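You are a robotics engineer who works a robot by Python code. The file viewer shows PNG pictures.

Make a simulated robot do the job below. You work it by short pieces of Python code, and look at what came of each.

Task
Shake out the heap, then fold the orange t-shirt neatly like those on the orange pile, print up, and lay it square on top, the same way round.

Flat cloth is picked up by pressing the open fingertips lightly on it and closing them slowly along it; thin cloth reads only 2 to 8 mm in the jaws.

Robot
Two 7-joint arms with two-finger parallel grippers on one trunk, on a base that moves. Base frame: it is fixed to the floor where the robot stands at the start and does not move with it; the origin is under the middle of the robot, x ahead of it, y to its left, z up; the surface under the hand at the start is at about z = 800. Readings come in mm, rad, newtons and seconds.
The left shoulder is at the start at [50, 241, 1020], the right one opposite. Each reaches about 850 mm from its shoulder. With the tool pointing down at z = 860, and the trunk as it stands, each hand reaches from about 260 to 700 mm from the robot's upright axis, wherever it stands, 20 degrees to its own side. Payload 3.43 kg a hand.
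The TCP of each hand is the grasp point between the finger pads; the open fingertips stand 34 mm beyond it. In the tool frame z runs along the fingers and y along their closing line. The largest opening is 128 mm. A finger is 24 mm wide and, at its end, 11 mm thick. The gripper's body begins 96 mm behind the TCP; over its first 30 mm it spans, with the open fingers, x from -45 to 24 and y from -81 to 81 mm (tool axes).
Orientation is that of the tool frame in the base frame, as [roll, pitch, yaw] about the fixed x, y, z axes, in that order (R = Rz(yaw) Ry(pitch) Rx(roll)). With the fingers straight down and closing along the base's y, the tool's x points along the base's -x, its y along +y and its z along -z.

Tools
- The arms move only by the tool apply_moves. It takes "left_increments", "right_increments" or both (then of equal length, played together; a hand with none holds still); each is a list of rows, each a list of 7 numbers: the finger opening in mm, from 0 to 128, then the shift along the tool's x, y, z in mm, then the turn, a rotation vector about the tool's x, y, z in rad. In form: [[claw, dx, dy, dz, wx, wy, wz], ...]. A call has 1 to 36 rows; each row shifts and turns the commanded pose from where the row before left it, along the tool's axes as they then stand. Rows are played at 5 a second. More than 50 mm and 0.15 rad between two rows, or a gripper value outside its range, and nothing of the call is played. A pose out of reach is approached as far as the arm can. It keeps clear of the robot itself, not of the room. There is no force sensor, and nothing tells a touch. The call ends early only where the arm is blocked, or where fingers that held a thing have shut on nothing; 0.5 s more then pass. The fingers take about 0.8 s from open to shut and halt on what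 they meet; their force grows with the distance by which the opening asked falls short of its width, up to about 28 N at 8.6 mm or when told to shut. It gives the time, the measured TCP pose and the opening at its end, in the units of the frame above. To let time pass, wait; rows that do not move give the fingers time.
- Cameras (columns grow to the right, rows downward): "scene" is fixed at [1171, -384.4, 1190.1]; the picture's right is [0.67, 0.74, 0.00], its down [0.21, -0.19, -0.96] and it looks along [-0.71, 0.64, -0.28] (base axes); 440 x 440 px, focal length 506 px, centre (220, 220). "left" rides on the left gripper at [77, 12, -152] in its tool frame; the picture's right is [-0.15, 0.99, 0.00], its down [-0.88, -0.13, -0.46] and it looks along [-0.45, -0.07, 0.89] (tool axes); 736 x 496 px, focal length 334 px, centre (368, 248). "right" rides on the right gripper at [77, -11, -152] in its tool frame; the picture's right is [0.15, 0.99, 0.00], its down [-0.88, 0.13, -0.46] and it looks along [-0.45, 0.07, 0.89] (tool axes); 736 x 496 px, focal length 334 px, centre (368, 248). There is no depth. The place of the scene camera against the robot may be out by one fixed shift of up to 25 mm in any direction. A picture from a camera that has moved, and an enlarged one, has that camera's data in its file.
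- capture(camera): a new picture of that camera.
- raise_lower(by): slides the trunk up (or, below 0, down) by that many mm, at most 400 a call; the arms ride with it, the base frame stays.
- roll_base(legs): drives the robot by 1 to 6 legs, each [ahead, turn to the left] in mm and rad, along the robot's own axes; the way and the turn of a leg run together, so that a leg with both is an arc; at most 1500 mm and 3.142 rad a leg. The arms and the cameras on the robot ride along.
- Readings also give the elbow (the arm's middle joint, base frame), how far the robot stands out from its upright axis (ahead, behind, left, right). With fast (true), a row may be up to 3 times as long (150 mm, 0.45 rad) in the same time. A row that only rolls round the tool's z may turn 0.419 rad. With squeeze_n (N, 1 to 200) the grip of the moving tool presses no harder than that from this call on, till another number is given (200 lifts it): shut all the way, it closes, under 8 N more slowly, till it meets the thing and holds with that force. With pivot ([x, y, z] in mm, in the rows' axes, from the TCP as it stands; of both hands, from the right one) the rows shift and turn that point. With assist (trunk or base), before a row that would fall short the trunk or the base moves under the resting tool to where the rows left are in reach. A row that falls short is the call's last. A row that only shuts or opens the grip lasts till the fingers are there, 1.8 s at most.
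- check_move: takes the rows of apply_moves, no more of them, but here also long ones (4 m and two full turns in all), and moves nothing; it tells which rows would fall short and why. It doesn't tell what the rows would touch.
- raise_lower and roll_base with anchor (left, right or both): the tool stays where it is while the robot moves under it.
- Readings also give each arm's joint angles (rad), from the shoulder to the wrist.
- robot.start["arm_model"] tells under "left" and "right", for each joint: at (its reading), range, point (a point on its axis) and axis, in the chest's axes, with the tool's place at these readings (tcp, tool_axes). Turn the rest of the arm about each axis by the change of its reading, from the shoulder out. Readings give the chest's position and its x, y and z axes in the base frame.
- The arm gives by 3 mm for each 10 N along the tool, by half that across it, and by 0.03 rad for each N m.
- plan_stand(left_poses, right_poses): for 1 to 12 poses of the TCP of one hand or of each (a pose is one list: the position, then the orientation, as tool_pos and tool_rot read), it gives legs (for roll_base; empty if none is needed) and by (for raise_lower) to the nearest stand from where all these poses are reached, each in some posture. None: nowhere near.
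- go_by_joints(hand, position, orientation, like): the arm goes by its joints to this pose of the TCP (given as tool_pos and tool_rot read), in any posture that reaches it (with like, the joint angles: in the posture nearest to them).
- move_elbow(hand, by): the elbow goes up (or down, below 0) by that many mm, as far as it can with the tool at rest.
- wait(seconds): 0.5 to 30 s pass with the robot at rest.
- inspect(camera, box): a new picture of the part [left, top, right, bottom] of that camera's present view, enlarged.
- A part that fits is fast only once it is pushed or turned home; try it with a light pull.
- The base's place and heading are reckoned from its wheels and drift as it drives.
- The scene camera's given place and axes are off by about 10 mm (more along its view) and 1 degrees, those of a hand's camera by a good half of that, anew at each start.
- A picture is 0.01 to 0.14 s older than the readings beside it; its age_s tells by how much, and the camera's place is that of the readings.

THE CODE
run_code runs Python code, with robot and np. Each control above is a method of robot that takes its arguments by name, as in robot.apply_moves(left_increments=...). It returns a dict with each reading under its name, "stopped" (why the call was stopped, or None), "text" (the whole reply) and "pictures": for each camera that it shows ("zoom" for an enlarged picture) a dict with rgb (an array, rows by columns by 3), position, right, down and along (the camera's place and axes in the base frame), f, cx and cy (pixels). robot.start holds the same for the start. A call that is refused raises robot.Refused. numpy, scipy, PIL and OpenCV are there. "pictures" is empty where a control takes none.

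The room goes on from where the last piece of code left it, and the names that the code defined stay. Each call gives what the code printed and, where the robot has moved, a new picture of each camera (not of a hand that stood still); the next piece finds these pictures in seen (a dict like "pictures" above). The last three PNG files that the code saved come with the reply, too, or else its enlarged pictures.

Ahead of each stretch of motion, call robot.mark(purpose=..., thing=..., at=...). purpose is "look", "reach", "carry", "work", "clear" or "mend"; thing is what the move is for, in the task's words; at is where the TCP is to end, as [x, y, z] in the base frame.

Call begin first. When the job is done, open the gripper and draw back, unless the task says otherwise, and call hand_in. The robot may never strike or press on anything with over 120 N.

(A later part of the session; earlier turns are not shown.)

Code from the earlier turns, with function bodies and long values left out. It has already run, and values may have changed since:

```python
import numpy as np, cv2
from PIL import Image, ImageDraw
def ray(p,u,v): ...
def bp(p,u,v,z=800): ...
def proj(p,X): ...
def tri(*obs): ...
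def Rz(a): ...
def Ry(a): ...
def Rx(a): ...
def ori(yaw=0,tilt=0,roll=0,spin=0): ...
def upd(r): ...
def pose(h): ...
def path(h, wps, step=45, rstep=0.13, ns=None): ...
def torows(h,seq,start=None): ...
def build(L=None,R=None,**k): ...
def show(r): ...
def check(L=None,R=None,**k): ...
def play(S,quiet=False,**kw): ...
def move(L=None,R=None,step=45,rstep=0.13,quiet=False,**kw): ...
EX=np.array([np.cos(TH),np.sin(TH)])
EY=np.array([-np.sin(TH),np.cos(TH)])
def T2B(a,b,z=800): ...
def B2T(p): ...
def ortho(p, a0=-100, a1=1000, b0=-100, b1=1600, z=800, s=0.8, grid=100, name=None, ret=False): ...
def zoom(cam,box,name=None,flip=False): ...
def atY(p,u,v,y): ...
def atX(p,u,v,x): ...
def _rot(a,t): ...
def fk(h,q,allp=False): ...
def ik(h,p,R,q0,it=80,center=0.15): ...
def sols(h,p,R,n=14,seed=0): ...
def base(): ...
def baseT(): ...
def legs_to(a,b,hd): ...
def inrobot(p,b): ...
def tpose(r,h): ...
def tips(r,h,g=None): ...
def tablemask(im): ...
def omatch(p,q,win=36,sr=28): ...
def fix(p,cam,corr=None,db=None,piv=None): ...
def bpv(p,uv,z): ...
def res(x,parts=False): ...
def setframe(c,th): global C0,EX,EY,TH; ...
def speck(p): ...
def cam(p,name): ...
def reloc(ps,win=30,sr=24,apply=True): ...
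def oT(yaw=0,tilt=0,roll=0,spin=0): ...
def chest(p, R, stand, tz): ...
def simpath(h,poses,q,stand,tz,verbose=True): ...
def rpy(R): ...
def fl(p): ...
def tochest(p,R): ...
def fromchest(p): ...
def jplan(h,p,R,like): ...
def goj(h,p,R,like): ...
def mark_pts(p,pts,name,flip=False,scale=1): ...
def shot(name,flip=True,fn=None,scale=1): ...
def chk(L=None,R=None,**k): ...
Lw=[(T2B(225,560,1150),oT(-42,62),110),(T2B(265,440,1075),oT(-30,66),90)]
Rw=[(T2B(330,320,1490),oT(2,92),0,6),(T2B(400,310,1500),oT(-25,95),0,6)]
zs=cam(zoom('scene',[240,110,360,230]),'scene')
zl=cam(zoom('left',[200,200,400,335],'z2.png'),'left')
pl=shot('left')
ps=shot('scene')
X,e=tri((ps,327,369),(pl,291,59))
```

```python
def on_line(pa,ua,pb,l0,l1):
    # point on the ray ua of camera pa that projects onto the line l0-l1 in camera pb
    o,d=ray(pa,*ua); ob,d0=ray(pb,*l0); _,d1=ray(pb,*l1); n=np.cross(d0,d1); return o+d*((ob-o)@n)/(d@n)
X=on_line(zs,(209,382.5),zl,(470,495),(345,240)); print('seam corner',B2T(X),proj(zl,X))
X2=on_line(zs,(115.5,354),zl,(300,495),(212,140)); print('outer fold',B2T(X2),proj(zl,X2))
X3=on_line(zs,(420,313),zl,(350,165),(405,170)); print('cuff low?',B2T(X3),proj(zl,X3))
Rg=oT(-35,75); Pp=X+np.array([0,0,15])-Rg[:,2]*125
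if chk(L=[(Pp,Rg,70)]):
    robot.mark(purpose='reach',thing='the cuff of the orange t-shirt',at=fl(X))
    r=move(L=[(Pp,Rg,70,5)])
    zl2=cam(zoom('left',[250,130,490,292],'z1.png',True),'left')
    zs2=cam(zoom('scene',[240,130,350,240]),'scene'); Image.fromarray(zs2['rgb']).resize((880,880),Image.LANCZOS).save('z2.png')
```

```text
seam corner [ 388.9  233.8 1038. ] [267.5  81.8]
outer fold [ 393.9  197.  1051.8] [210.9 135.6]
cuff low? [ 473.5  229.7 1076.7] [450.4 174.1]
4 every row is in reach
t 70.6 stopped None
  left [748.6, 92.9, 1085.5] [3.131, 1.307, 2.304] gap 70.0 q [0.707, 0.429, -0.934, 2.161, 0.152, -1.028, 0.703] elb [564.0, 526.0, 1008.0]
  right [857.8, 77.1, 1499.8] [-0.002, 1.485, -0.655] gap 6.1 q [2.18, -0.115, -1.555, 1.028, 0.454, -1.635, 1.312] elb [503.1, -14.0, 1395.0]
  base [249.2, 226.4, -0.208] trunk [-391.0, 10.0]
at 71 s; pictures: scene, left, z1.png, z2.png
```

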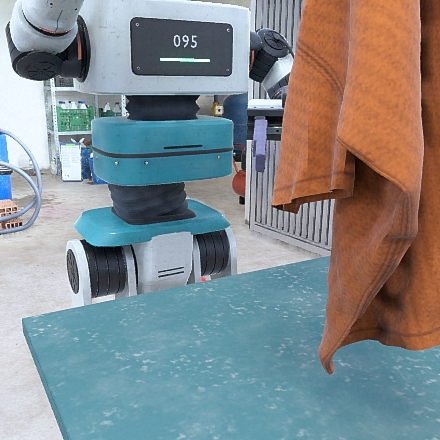

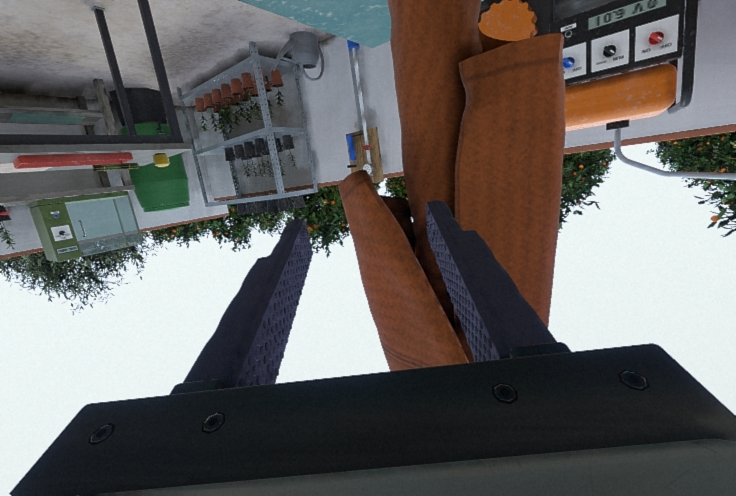

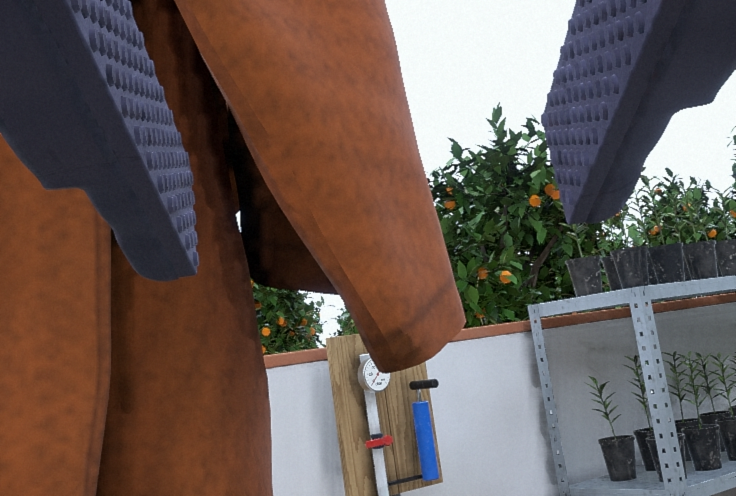

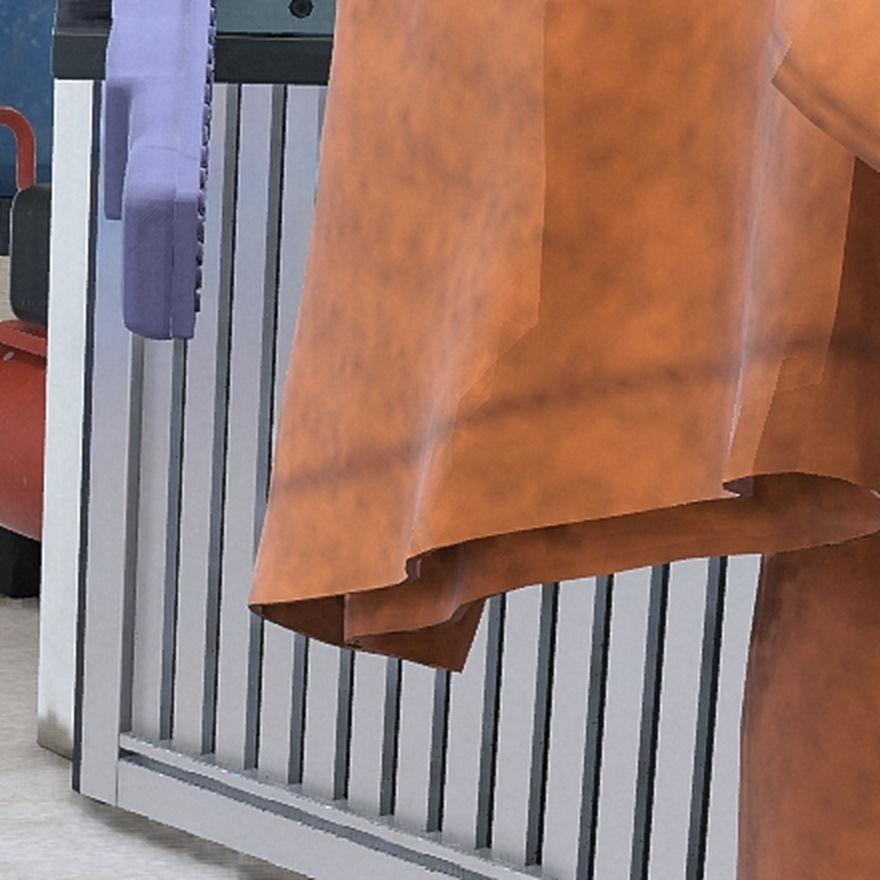

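```python
Xc,e=tri((zs2,230.5,336),(zl2,736-385,496-372)); print('seam corner',B2T(Xc),e)
Xo,e=tri((zs2,124,302),(zl2,736-465,496-322)); print('outer',B2T(Xo),e)
pl2=cam(seen['left'],'left')
for u1,u2 in [((333,153),(460,62)),((397,142),(561,35))]:
    X_,e=tri((pl,*u1),(pl2,*u2)); print('near fold',B2T(X_),e)
Rg=oT(-45,80); F=Xc+np.r_[EX*9-EY*16,22]; Gp=F-Rg[:,2]*34; print(B2T(F))
W=[(Gp-Rg[:,2]*55,Rg,52,3),(Gp,Rg,52,4)]
if chk(L=W):
    robot.mark(purpose='reach',thing='the cuff of the orange t-shirt',at=fl(Gp))
    r=move(L=W)
    zoom('left',[250,130,490,292],'z1.png',True); zoom('scene',[230,120,350,240],'z2.png')
```

```text
seam corner [ 398.8  225.7 1041.8] [0.8, 0.8]
outer [ 392.4  197.3 1052.6] [0.1, 0.1]
near fold [422.5 308.3 973.6] [1.5, 1.5]
near fold [461.5 368.3 969.2] [0.2, 0.2]
[ 407.8  209.7 1063.8]
7 every row is in reach
t 73.2 stopped None
  left [826.3, 5.3, 1070.0] [3.131, 1.394, 2.131] gap 51.8 q [0.887, 0.283, -1.021, 1.625, 0.372, -0.538, 0.515] elb [598.0, 474.0, 1037.0]
  right [857.8, 77.3, 1499.8] [-0.004, 1.485, -0.656] gap 6.1 q [2.178, -0.115, -1.555, 1.028, 0.454, -1.635, 1.312] elb [503.1, -14.0, 1395.0]
  base [249.2, 226.4, -0.208] trunk [-391.0, 10.0]
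at 74 s; pictures: scene, left, z1.png, z2.png
```

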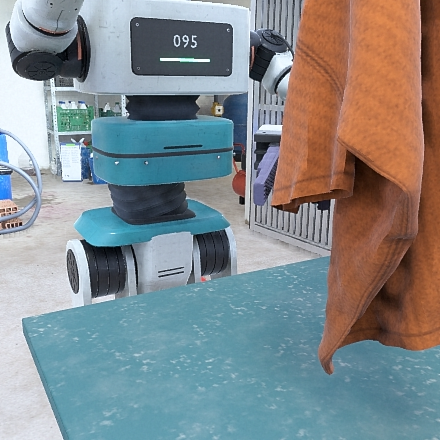

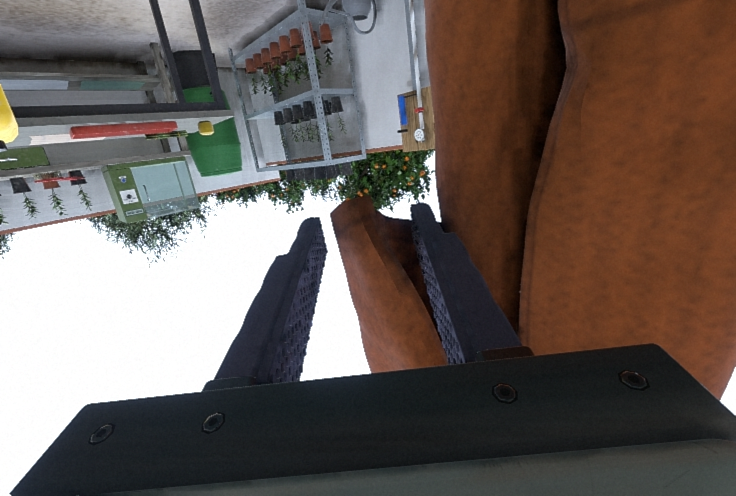

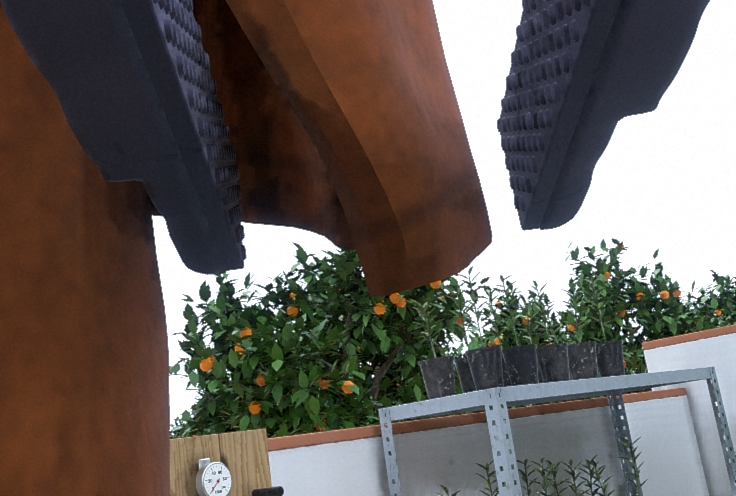

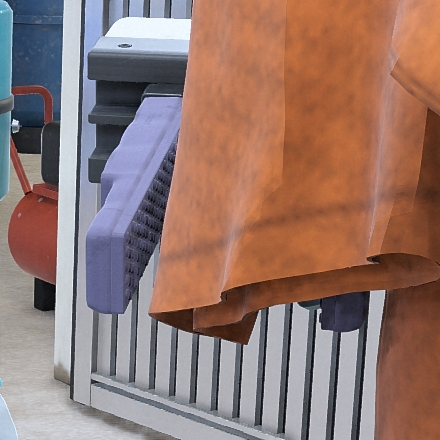

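```python
p,R=pose('left')
r=move(L=[(p+R[:,2]*7,None,30,2),(None,None,0,4)])
zoom('left',[250,130,490,292],'z1.png',True); zoom('scene',[230,120,350,240],'z2.png')
```

```text
t 80.6 stopped None
  left [830.7, 0.1, 1068.3] [3.138, 1.395, 2.138] gap 2.9 q [0.895, 0.267, -1.025, 1.592, 0.377, -0.524, 0.51] elb [600.0, 468.0, 1039.0]
  right [857.9, 77.0, 1499.7] [-0.002, 1.485, -0.655] gap 6.1 q [2.178, -0.115, -1.555, 1.028, 0.454, -1.635, 1.312] elb [503.1, -14.0, 1395.0]
  base [249.2, 226.4, -0.208] trunk [-391.0, 10.0]
at 81 s; pictures: scene, left, z1.png, z2.png
```

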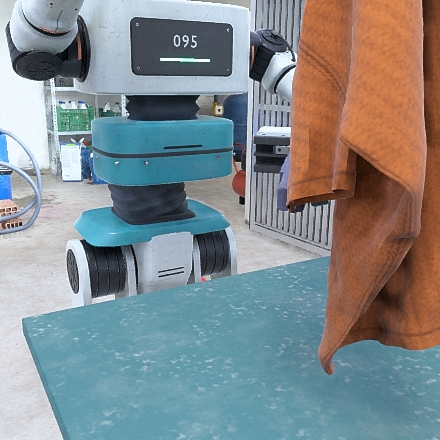

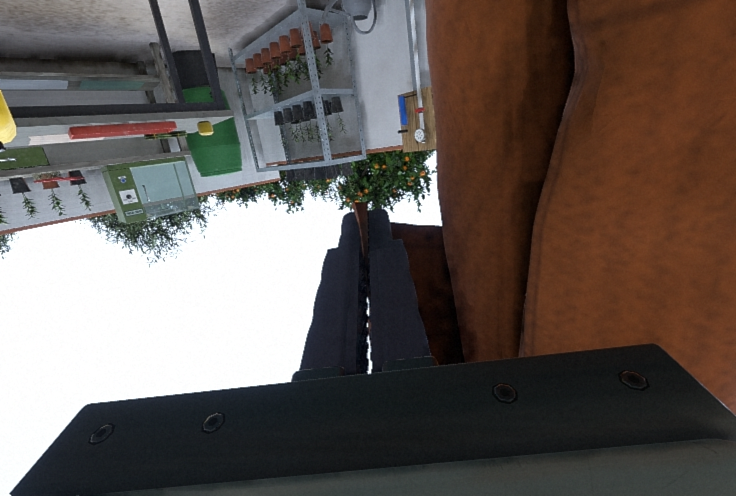

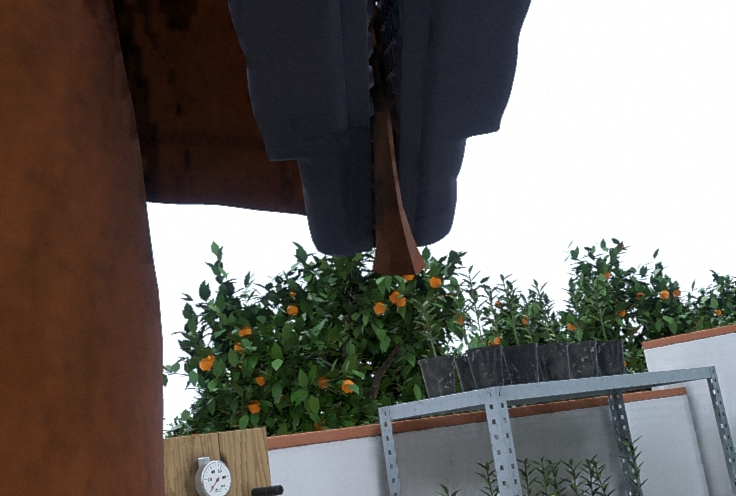

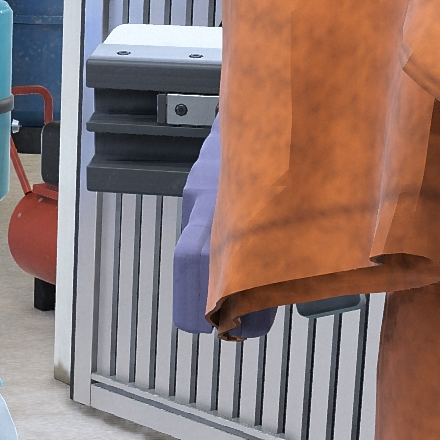

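```python
Lw=[(T2B(300,280,1170),oT(-42,80,0,-25),0,5),(T2B(285,390,1380),oT(-35,85,0,-65),0,6),(T2B(280,380,1630),oT(-25,90,0,-90),0,6)]
Rw=[(T2B(425,230,1500),oT(-5,92),0),(T2B(400,130,1480),oT(15,85),0),(T2B(320,150,1400),oT(35,60),0)]
if chk(L=Lw,R=Rw):
    robot.mark(purpose='work',thing='the orange t-shirt: hang it from its cuff',at=fl(Lw[-1][0]))
    r=move(L=Lw,R=Rw)
```

```text
17 every row is in reach
t 85.1 stopped None
  left [755.4, 172.0, 1630.1] [1.573, 0.0, 0.92] gap 3.0 q [2.239, 0.415, -0.997, 1.431, 1.091, -1.241, -0.85] elb [587.0, 516.0, 1408.0]
  right [745.4, -62.6, 1400.9] [-3.14, 1.049, -2.744] gap 5.9 q [2.089, 0.902, -1.265, 1.621, 1.724, -1.22, 0.262] elb [370.0, -279.0, 1327.0]
  base [249.2, 226.4, -0.208] trunk [-391.0, 10.0]
at 85 s; pictures: scene, right, left
```

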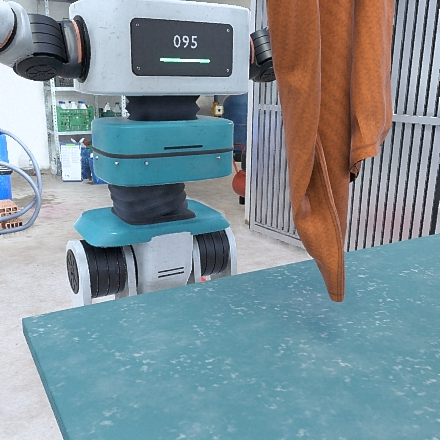

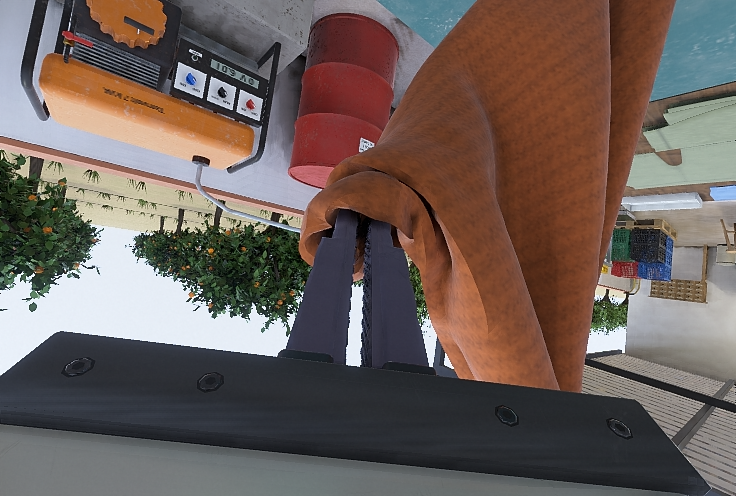

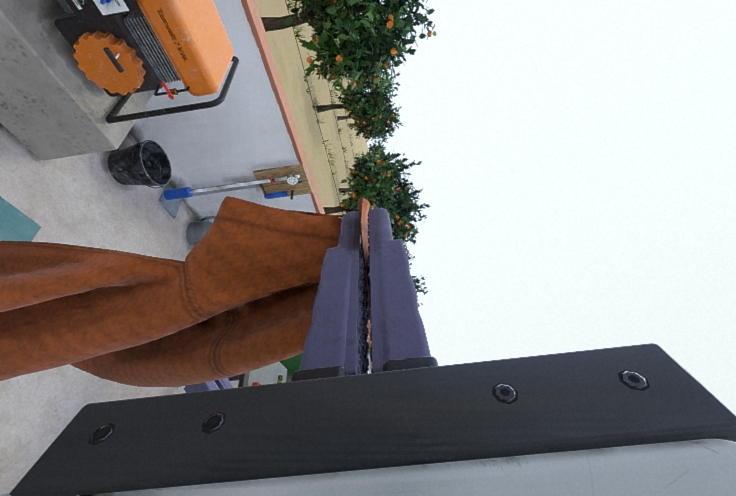

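```python
p,R=pose('right')
robot.mark(purpose='clear',thing='the collar of the orange t-shirt',at=fl(p-R[:,2]*90))
r=move(R=[(None,None,45,2),(p-R[:,2]*90,None,45,3)])
Rw=[(T2B(170,40,1170),oT(48,62),80)]
Lw=[(T2B(290,350,1630),oT(-60,90,0,-90),0)]
if chk(L=Lw,R=Rw) and r['left_finger_gap']>1:
    robot.mark(purpose='reach',thing='the hem corner of the orange t-shirt',at=fl(Rw[-1][0]))
    r=move(L=Lw,R=Rw); r=upd(robot.wait(seconds=3))
    pr=shot('right',fn='r.png',scale=1.5)
```

```text
t 87.3 stopped None
  left [755.8, 171.9, 1629.3] [1.573, 0.002, 0.92] gap 3.0 q [2.236, 0.419, -0.997, 1.436, 1.089, -1.239, -0.846] elb [588.0, 517.0, 1408.0]
  right [673.5, -92.9, 1445.2] [3.142, 1.049, -2.745] gap 44.9 q [2.211, 1.007, -1.203, 1.637, 1.841, -1.388, 0.239] elb [330.0, -292.0, 1334.0]
  base [249.2, 226.4, -0.208] trunk [-391.0, 10.0]
7 every row is in reach
t 89.3 stopped None
  left [759.0, 139.5, 1630.5] [1.564, 0.003, 0.309] gap 3.0 q [2.033, 0.349, -0.728, 1.114, 1.684, -1.061, -1.587] elb [620.0, 493.0, 1365.0]
  right [576.0, -137.2, 1169.6] [-3.142, 1.089, -2.52] gap 79.9 q [1.777, 1.855, -1.511, 2.257, 2.206, -0.826, -0.571] elb [117.0, -298.0, 1207.0]
  base [249.3, 226.4, -0.208] trunk [-391.0, 10.0]
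at 92 s; pictures: scene, right, left, r.png
```

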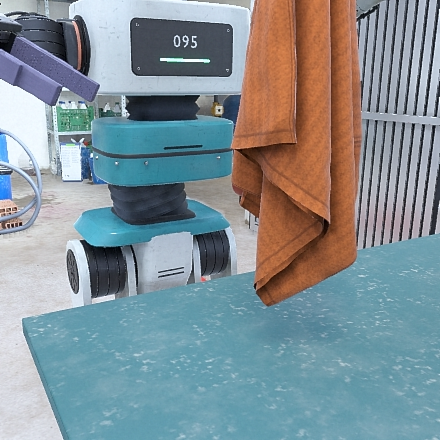

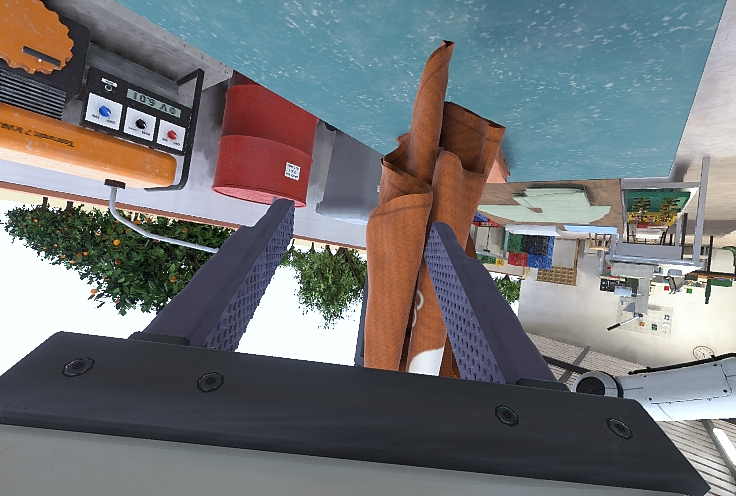

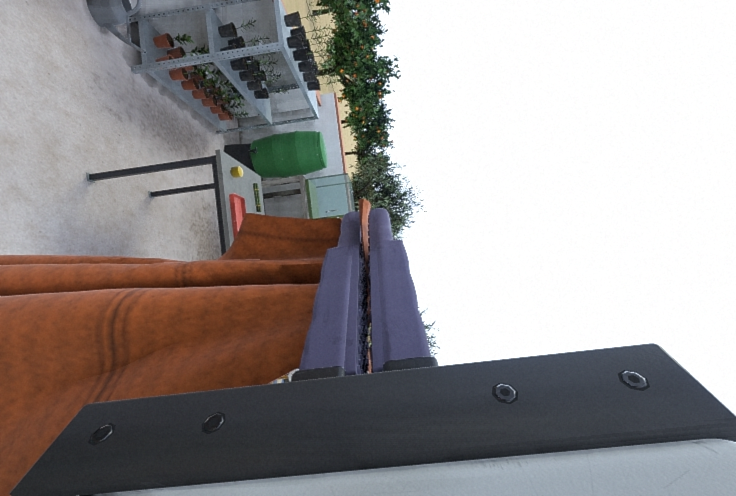

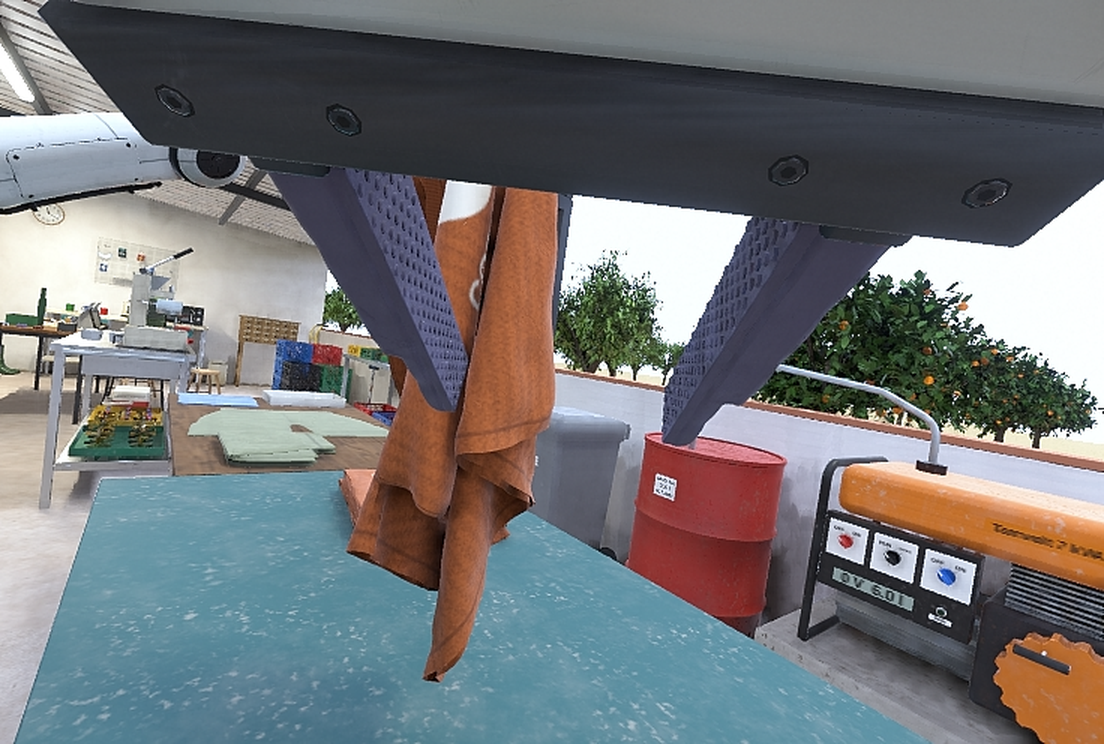

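```python
zs=cam(zoom('scene',[200,20,400,220]),'scene'); Image.fromarray(zs['rgb']).resize((880,880),Image.LANCZOS).save('z1.png')
zr=cam(zoom('right',[300,130,500,265],'z2.png',True),'right')
ps=shot('scene');pr=shot('right')
for nm,s_,r_ in [('low corner',(268,306),(447,41)),('hem fold near',(231,149),(431,190)),('corner L',(296,142),(371,208))]:
    X,e=tri((ps,*s_),(pr,*r_)); print(nm,B2T(X),e)
o,d=ray(ps,296,142)
for t in (520,560,600,640,680): print(t,B2T(o+d*t),proj(pr,o+d*t),np.array([736,496])-proj(zr,o+d*t))
```

```text
low corner [276.9 282.  874.7] [0.3, 0.3]
hem fold near [ 245.2  236.3 1086.4] [1.8, 1.8]
corner L [ 345.7  260.2 1104.4] [3.2, 3.2]
520 [ 389.   227.2 1114.2] [330.2 212. ] [624.3 194.7]
560 [ 357.7  251.6 1109.3] [359.7 212.5] [516.1 192.9]
600 [ 326.3  276.  1104.5] [389.2 213. ] [407.7 191.1]
640 [ 295.   300.4 1099.6] [418.7 213.5] [299.2 189.3]
680 [ 263.7  324.8 1094.7] [448.3 214. ] [190.7 187.5]
at 95 s; pictures: z1.png, z2.png
```

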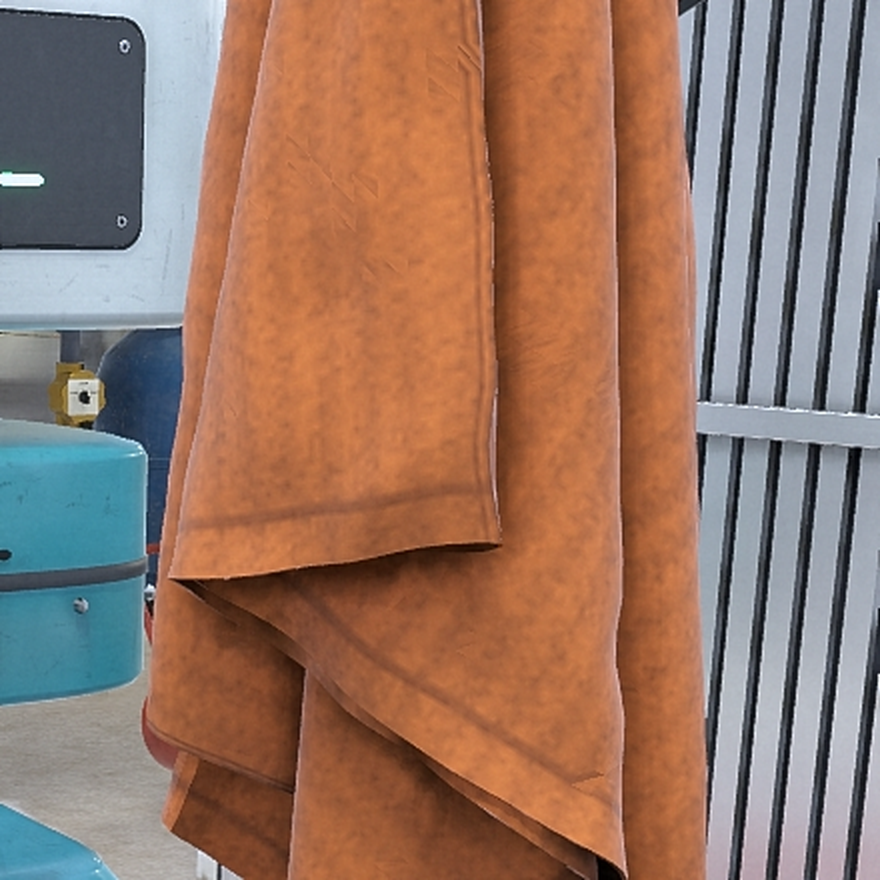

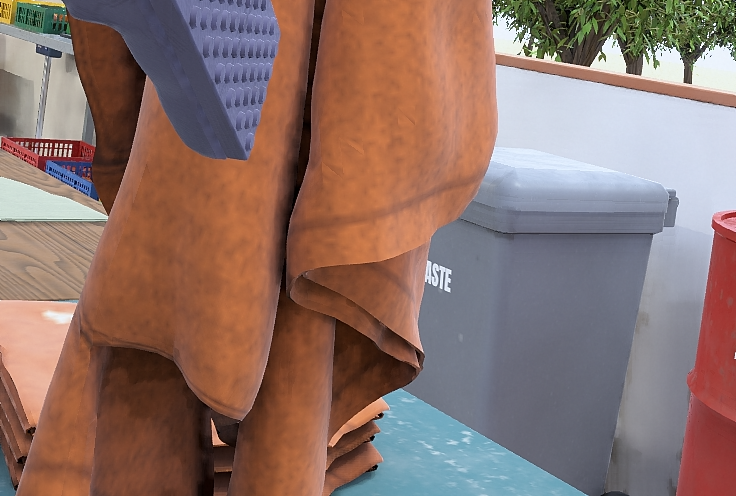

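```python
X,e=tri((zs,312,437),(zr,736-422,496-362)); print('2nd fold',B2T(X),e)
for yaw,tl in ((-115,105),(-110,105),(-105,100)):
    Lw=[(T2B(200,400,1615),oT(yaw,tl,0,-90),0,10)]
    Rw=[(T2B(240,100,1130),oT(100,66),70)]
    if chk(L=Lw,R=Rw):
        robot.mark(purpose='reach',thing='the hem corner of the orange t-shirt',at=fl(Rw[-1][0]))
        r=move(L=Lw,R=Rw); r=upd(robot.wait(seconds=3))
        pr=shot('right',fn='r.png',scale=1.5); break
```

```text
2nd fold [ 373.3  313.2 1022.4] [3.1, 3.1]
10 every row is in reach
t 97.3 stopped None
  left [682.0, 207.5, 1615.1] [1.316, 0.0, -0.646] gap 3.0 q [1.827, 0.157, -0.239, 0.752, 2.349, -1.545, -2.119] elb [643.0, 437.0, 1317.0]
  right [656.5, -94.0, 1129.9] [3.138, 1.148, -1.611] gap 70.0 q [1.585, 1.087, -1.569, 1.367, 2.719, -1.484, -1.511] elb [348.0, -309.0, 1222.0]
  base [249.3, 226.4, -0.208] trunk [-391.0, 10.0]
at 100 s; pictures: scene, right, left, r.png
```

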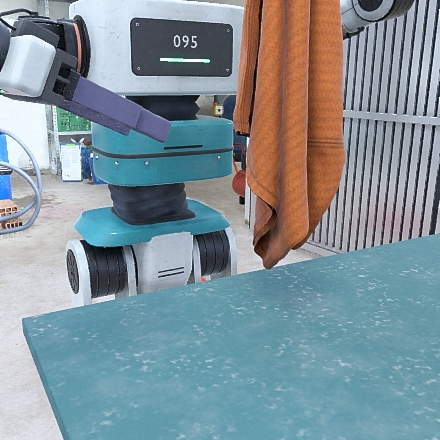

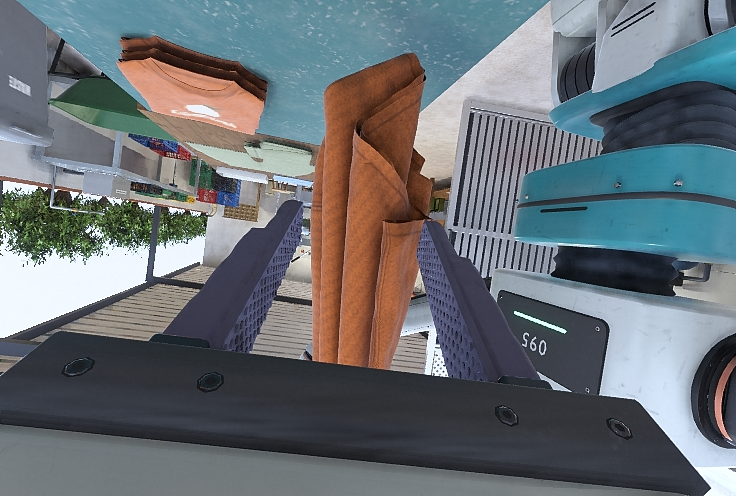

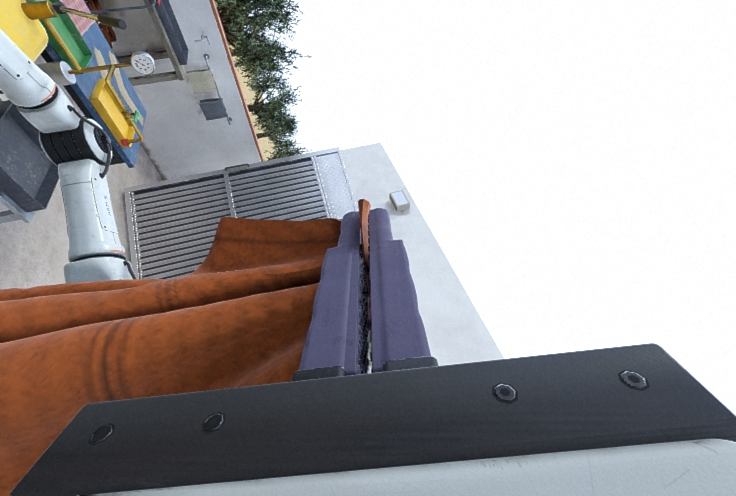

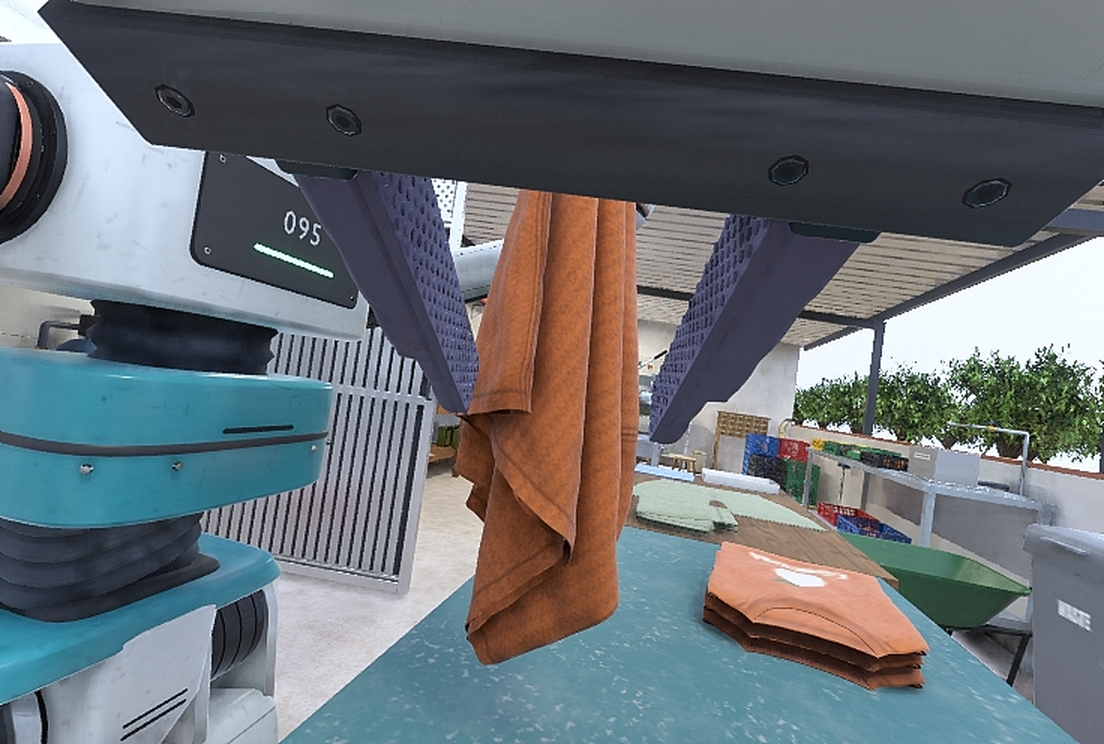

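```python
zs=cam(zoom('scene',[200,70,300,170]),'scene'); Image.fromarray(zs['rgb']).resize((880,880),Image.LANCZOS).save('z1.png')
zr=cam(zoom('right',[320,170,470,271],'z2.png'),'right')
ps=shot('scene');pr=shot('right')
X,e=tri((ps,249,136),(pr,383,222)); print(B2T(X),e)
```

```text
[ 172.8  309.4 1096.2] [2.7, 2.7]
at 103 s; pictures: z1.png, z2.png
```

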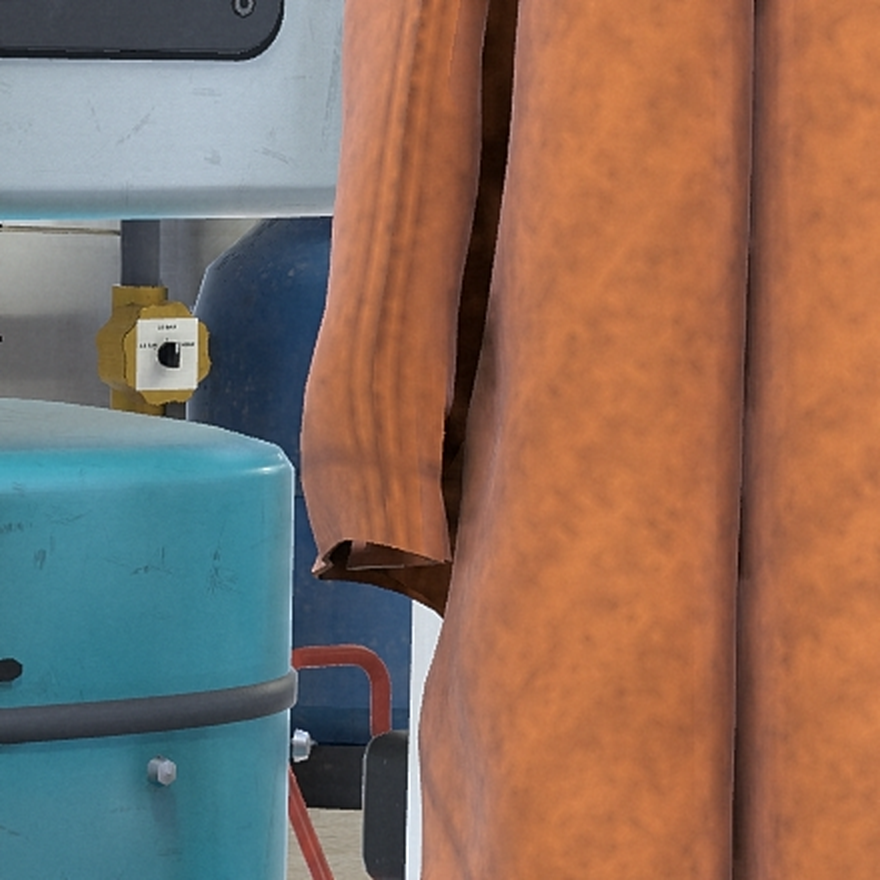

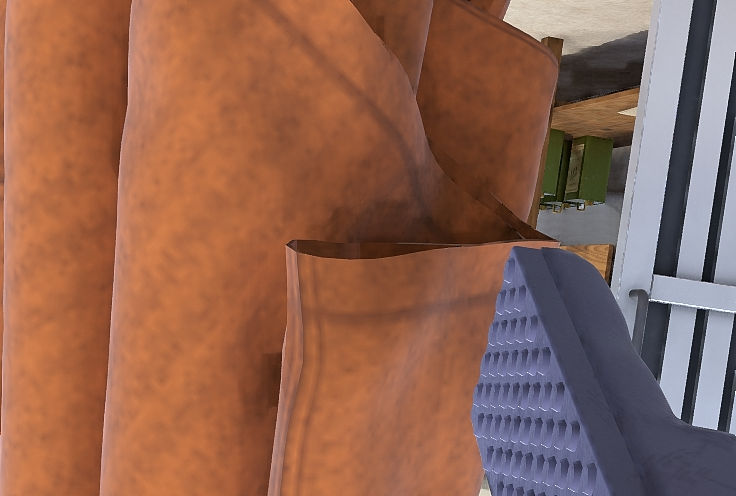

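```python
E1,e=tri((zs,224,281),(zr,288,243)); print('inner edge',B2T(E1),e)
E2,e=tri((zs,180,271),(zr,350,259)); print('outer layer',B2T(E2),e)
E3,e=tri((zs,157,286),(zr,559,243)); print('fold',B2T(E3),e)
X,e=tri((ps,277,211),(pr,357,133)); print('2nd fold hem',B2T(X),e)
X=on_line(zr,(120,200),zs,(375,0),(367,440)); print('2nd fold at height',B2T(X))
E=E1+np.r_[0,0,24]
for yaw,tl in ((140,70),(135,65),(130,65),(125,65)):
    Rg=oT(yaw,tl); F=E+Rg[:,2]*26+Rg[:,1]*9; Gp=F-Rg[:,2]*34
    W=[(Gp-Rg[:,2]*100,Rg,36),(Gp,Rg,36)]
    print(yaw,tl,B2T(F)); chk(R=W)
```

```text
inner edge [ 178.1  309.4 1097. ] [0.2, 0.2]
outer layer [ 165.2  300.4 1099.1] [0.4, 0.4]
fold [ 100.2  330.9 1085.4] [1.0, 1.0]
2nd fold hem [213.1 337.1 991.9] [4.4, 4.4]
2nd fold at height [ 214.   342.  1090.7]
140 70 [ 153.6  318.2 1112.1]
9 right hand would fall short: row 6 (row 6: joint 5, 6 at its end (1 is at the shoulder); short by 12.0 mm and 0.07 rad; another posture of the arm reaches the last pose; with assist the robot looks for a place from which the rows are in reach)
135 65 [ 155.1  319.7 1110. ]
8 every row is in reach
130 65 [ 156.1  321.6 1110. ]
7 every row is in reach
125 65 [ 157.2  323.5 1110. ]
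7 every row is in reach
at 103 s; pictures: scene
```

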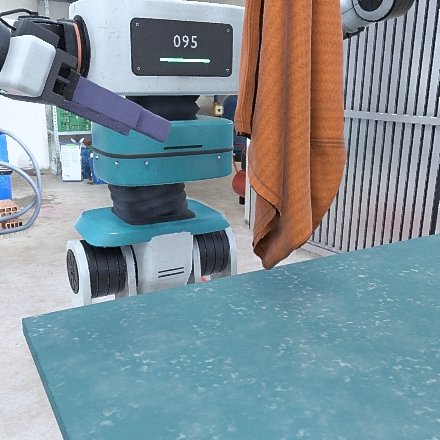

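```python
Rg=oT(130,66); F=T2B(154,320,1116); Gp=F-Rg[:,2]*34
W=[(Gp-Rg[:,2]*90,Rg,40,5),(Gp,Rg,40,5)]
if chk(R=W):
    robot.mark(purpose='reach',thing='the hem corner of the orange t-shirt',at=fl(Gp))
    r=move(R=W)
    zoom('right',[270,150,470,285],'z1.png',True)
```

```text
10 every row is in reach
t 105.6 stopped None
  left [681.6, 207.4, 1615.4] [1.316, 0.0, -0.644] gap 3.0 q [1.833, 0.166, -0.264, 0.75, 2.372, -1.538, -2.126] elb [642.0, 439.0, 1317.0]
  right [634.9, 111.6, 1130.0] [3.131, 1.155, -1.101] gap 39.6 q [1.395, 0.579, -1.272, 1.398, 2.534, -1.562, -1.375] elb [474.0, -222.0, 1178.0]
  base [249.3, 226.4, -0.208] trunk [-391.0, 10.0]
at 106 s; pictures: scene, right, z1.png
```

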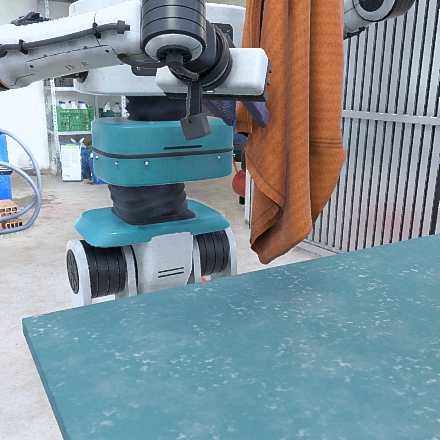

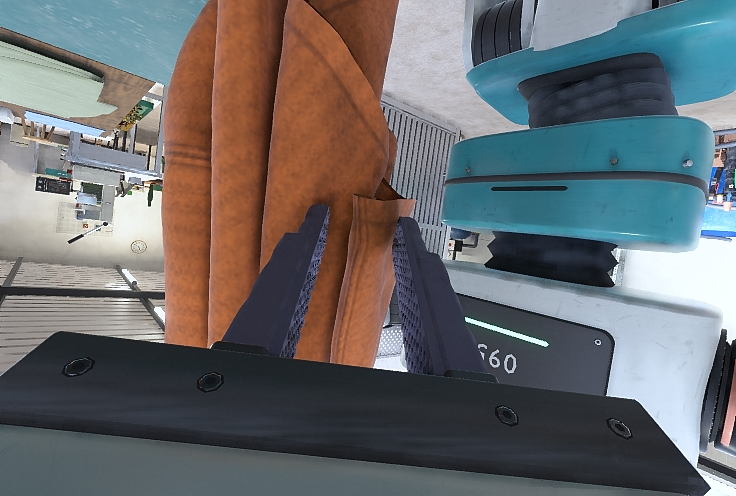

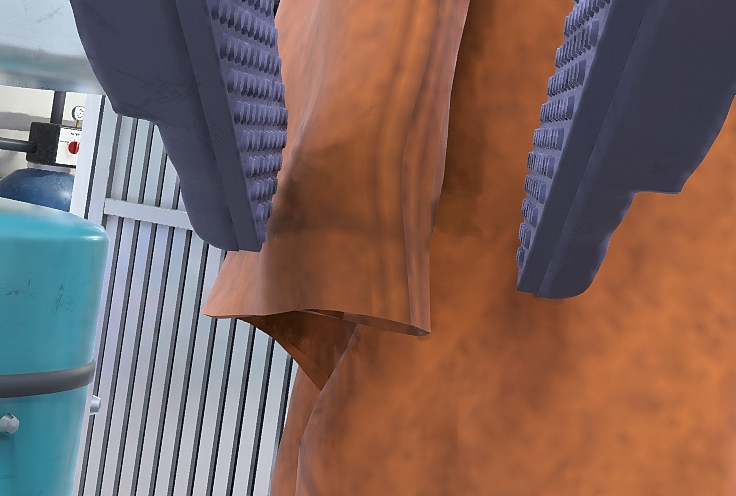

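```python
p,R=pose('right')
r=move(R=[(p+R[:,2]*6+R[:,1]*3,None,22,2),(p+R[:,2]*8+R[:,1]*8,None,0,3)])
zoom('right',[270,150,470,285],'z1.png',True)
```

```text
t 110.5 stopped None
  left [681.8, 207.5, 1615.2] [1.316, 0.0, -0.644] gap 3.0 q [1.833, 0.166, -0.264, 0.75, 2.372, -1.538, -2.126] elb [642.0, 439.0, 1317.0]
  right [624.6, 114.2, 1126.2] [3.136, 1.155, -1.1] gap 2.8 q [1.377, 0.606, -1.267, 1.456, 2.529, -1.532, -1.363] elb [468.0, -228.0, 1174.0]
  base [249.2, 226.4, -0.208] trunk [-391.0, 10.0]
at 111 s; pictures: scene, right, z1.png
```

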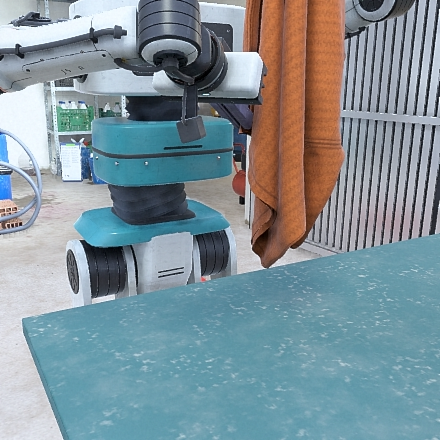

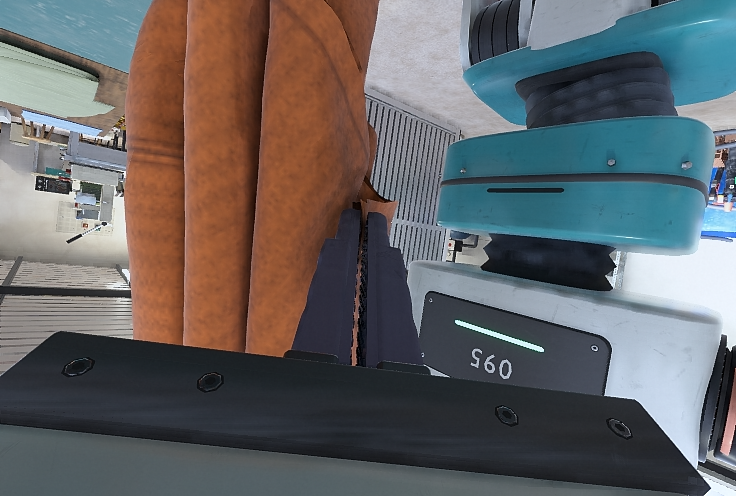

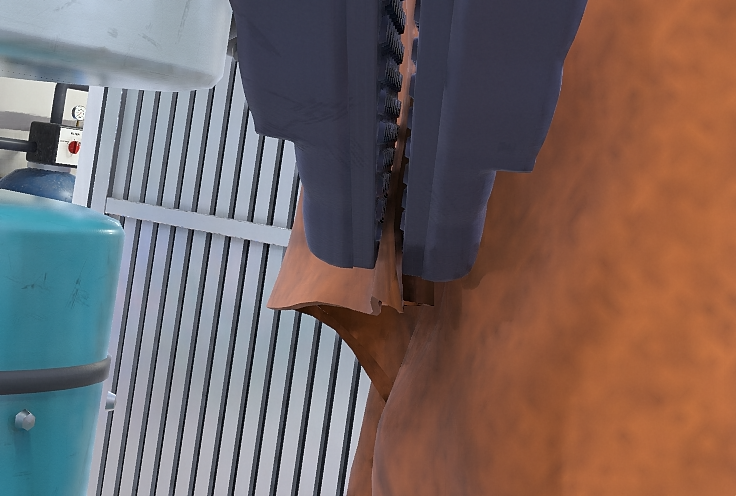

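```python
def tipT(h):
    p,R=pose(h); return B2T(p+R[:,2]*22)
def W(a,b,z,yaw,tilt,spin=0,g=0,n=1,roll=0,d=22):
    R=oT(yaw,tilt,roll,spin); return (T2B(a,b,z)-R[:,2]*d,R,g,n)
print(tipT('left'),tipT('right'),np.linalg.norm(tipT('left')-tipT('right')))
Lw=[W(230,440,1612,-100,100,-90,n=5),W(270,520,1600,-80,95,-90,n=6),W(300,555,1590,-65,92,-90,n=6)]
Rw=[W(220,225,1210,100,70,20),W(270,130,1380,60,80,55),W(300,105,1585,25,88,90)]
if chk(L=Lw,R=Rw):
    robot.mark(purpose='work',thing='the orange t-shirt: spread it between the hands',at=fl(Rw[-1][0]))
    r=move(L=Lw,R=Rw); r=upd(robot.wait(seconds=1.5))
```

```text
[ 191.   380.5 1620.7] [ 151.1  312.  1117.3] 509.63890617325933
19 every row is in reach
t 118.9 stopped None
  left [809.2, 358.4, 1588.8] [1.532, 0.004, 0.213] gap 2.9 q [1.89, 0.648, -0.45, 0.935, 1.969, -1.433, -2.002] elb [615.0, 582.0, 1316.0]
  right [694.5, -106.8, 1586.0] [-1.606, 0.0, -1.346] gap 2.8 q [2.182, 0.922, -1.021, 1.585, 1.456, -1.134, -1.15] elb [351.0, -280.0, 1344.0]
  base [249.2, 226.4, -0.208] trunk [-391.0, 10.0]
at 120 s; pictures: scene, right, left
```

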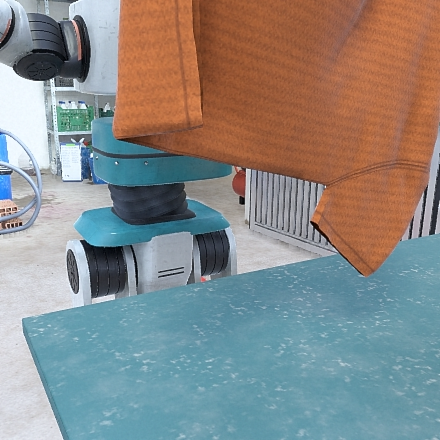

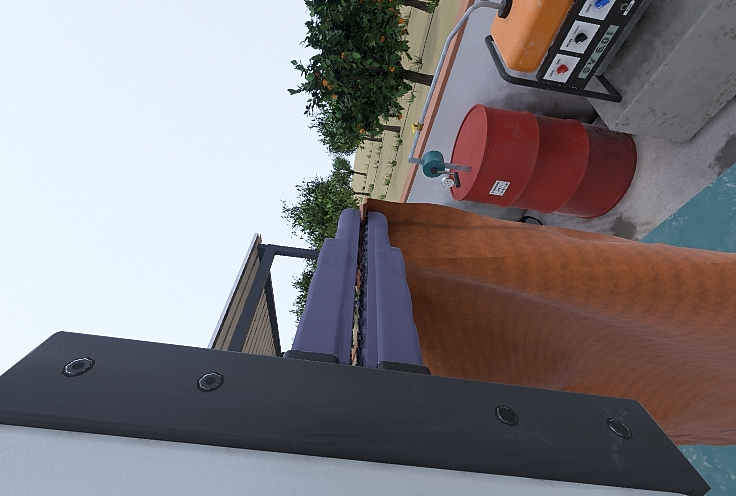

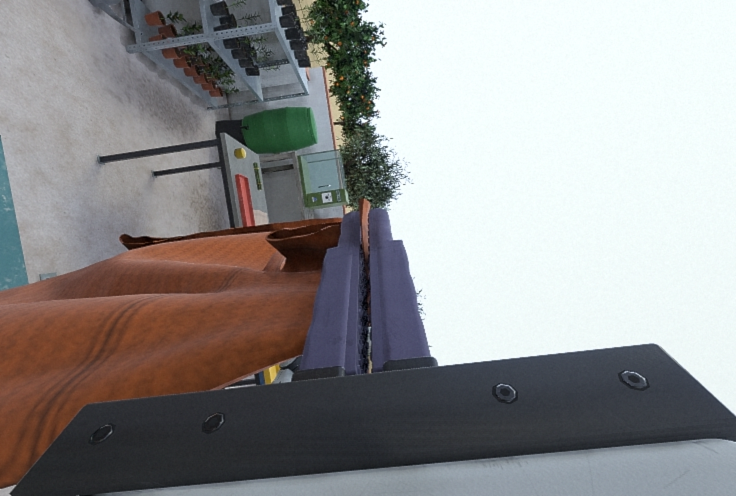

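```python
ps=shot('scene');pl=shot('left');pr=shot('right')
def atA(p,u,v,a):
    o,d=ray(p,u,v); n=np.r_[EX,0]; return B2T(o+d*(T2B(a,0)-o)@n/(d@n))
def atA(p,u,v,a):
    o,d=ray(p,u,v); n=np.r_[EX,0]; return B2T(o+d*(((T2B(a,0)-o)@n)/(d@n)))
for nm,uv in dict(cufftop=(367,275),cuffbot=(311,222),armpit=(326,185),shoulder=(432,168),hemfold=(113,137),hemcorner=(203,125)).items(): print(nm,atA(ps,*uv,300),atA(ps,*uv,340))
X,e=tri((ps,203,125),(pl,122,238)); print(B2T(X),e)
print(tipT('left'),tipT('right'))
Image.fromarray(pl['rgb']).rotate(90,expand=True).save('l.png'); Image.fromarray(pr['rgb']).rotate(-90,expand=True).save('r.png')
Image.fromarray(ps['rgb']).resize((880,880),Image.LANCZOS).save('z1.png')
```

```text
cufftop [300.  440.5 898.7] [340.  397.8 921.2]
cuffbot [300.  328.3 994.3] [ 340.   294.6 1009.1]
armpit [ 300.   349.4 1041.8] [ 340.   314.  1052.8]
shoulder [ 300.   553.5 1048.9] [ 340.   501.7 1059.3]
hemfold [ 300.    66.9 1116.8] [ 340.    54.2 1121.6]
hemcorner [ 300.   168.2 1125.2] [ 340.   147.4 1129.4]
[ 359.5  135.3 1133.4] [2.5, 2.5]
[ 301.   554.6 1589.7] [ 299.5  105.4 1585.2]
at 123 s; pictures: l.png, r.png, z1.png
```

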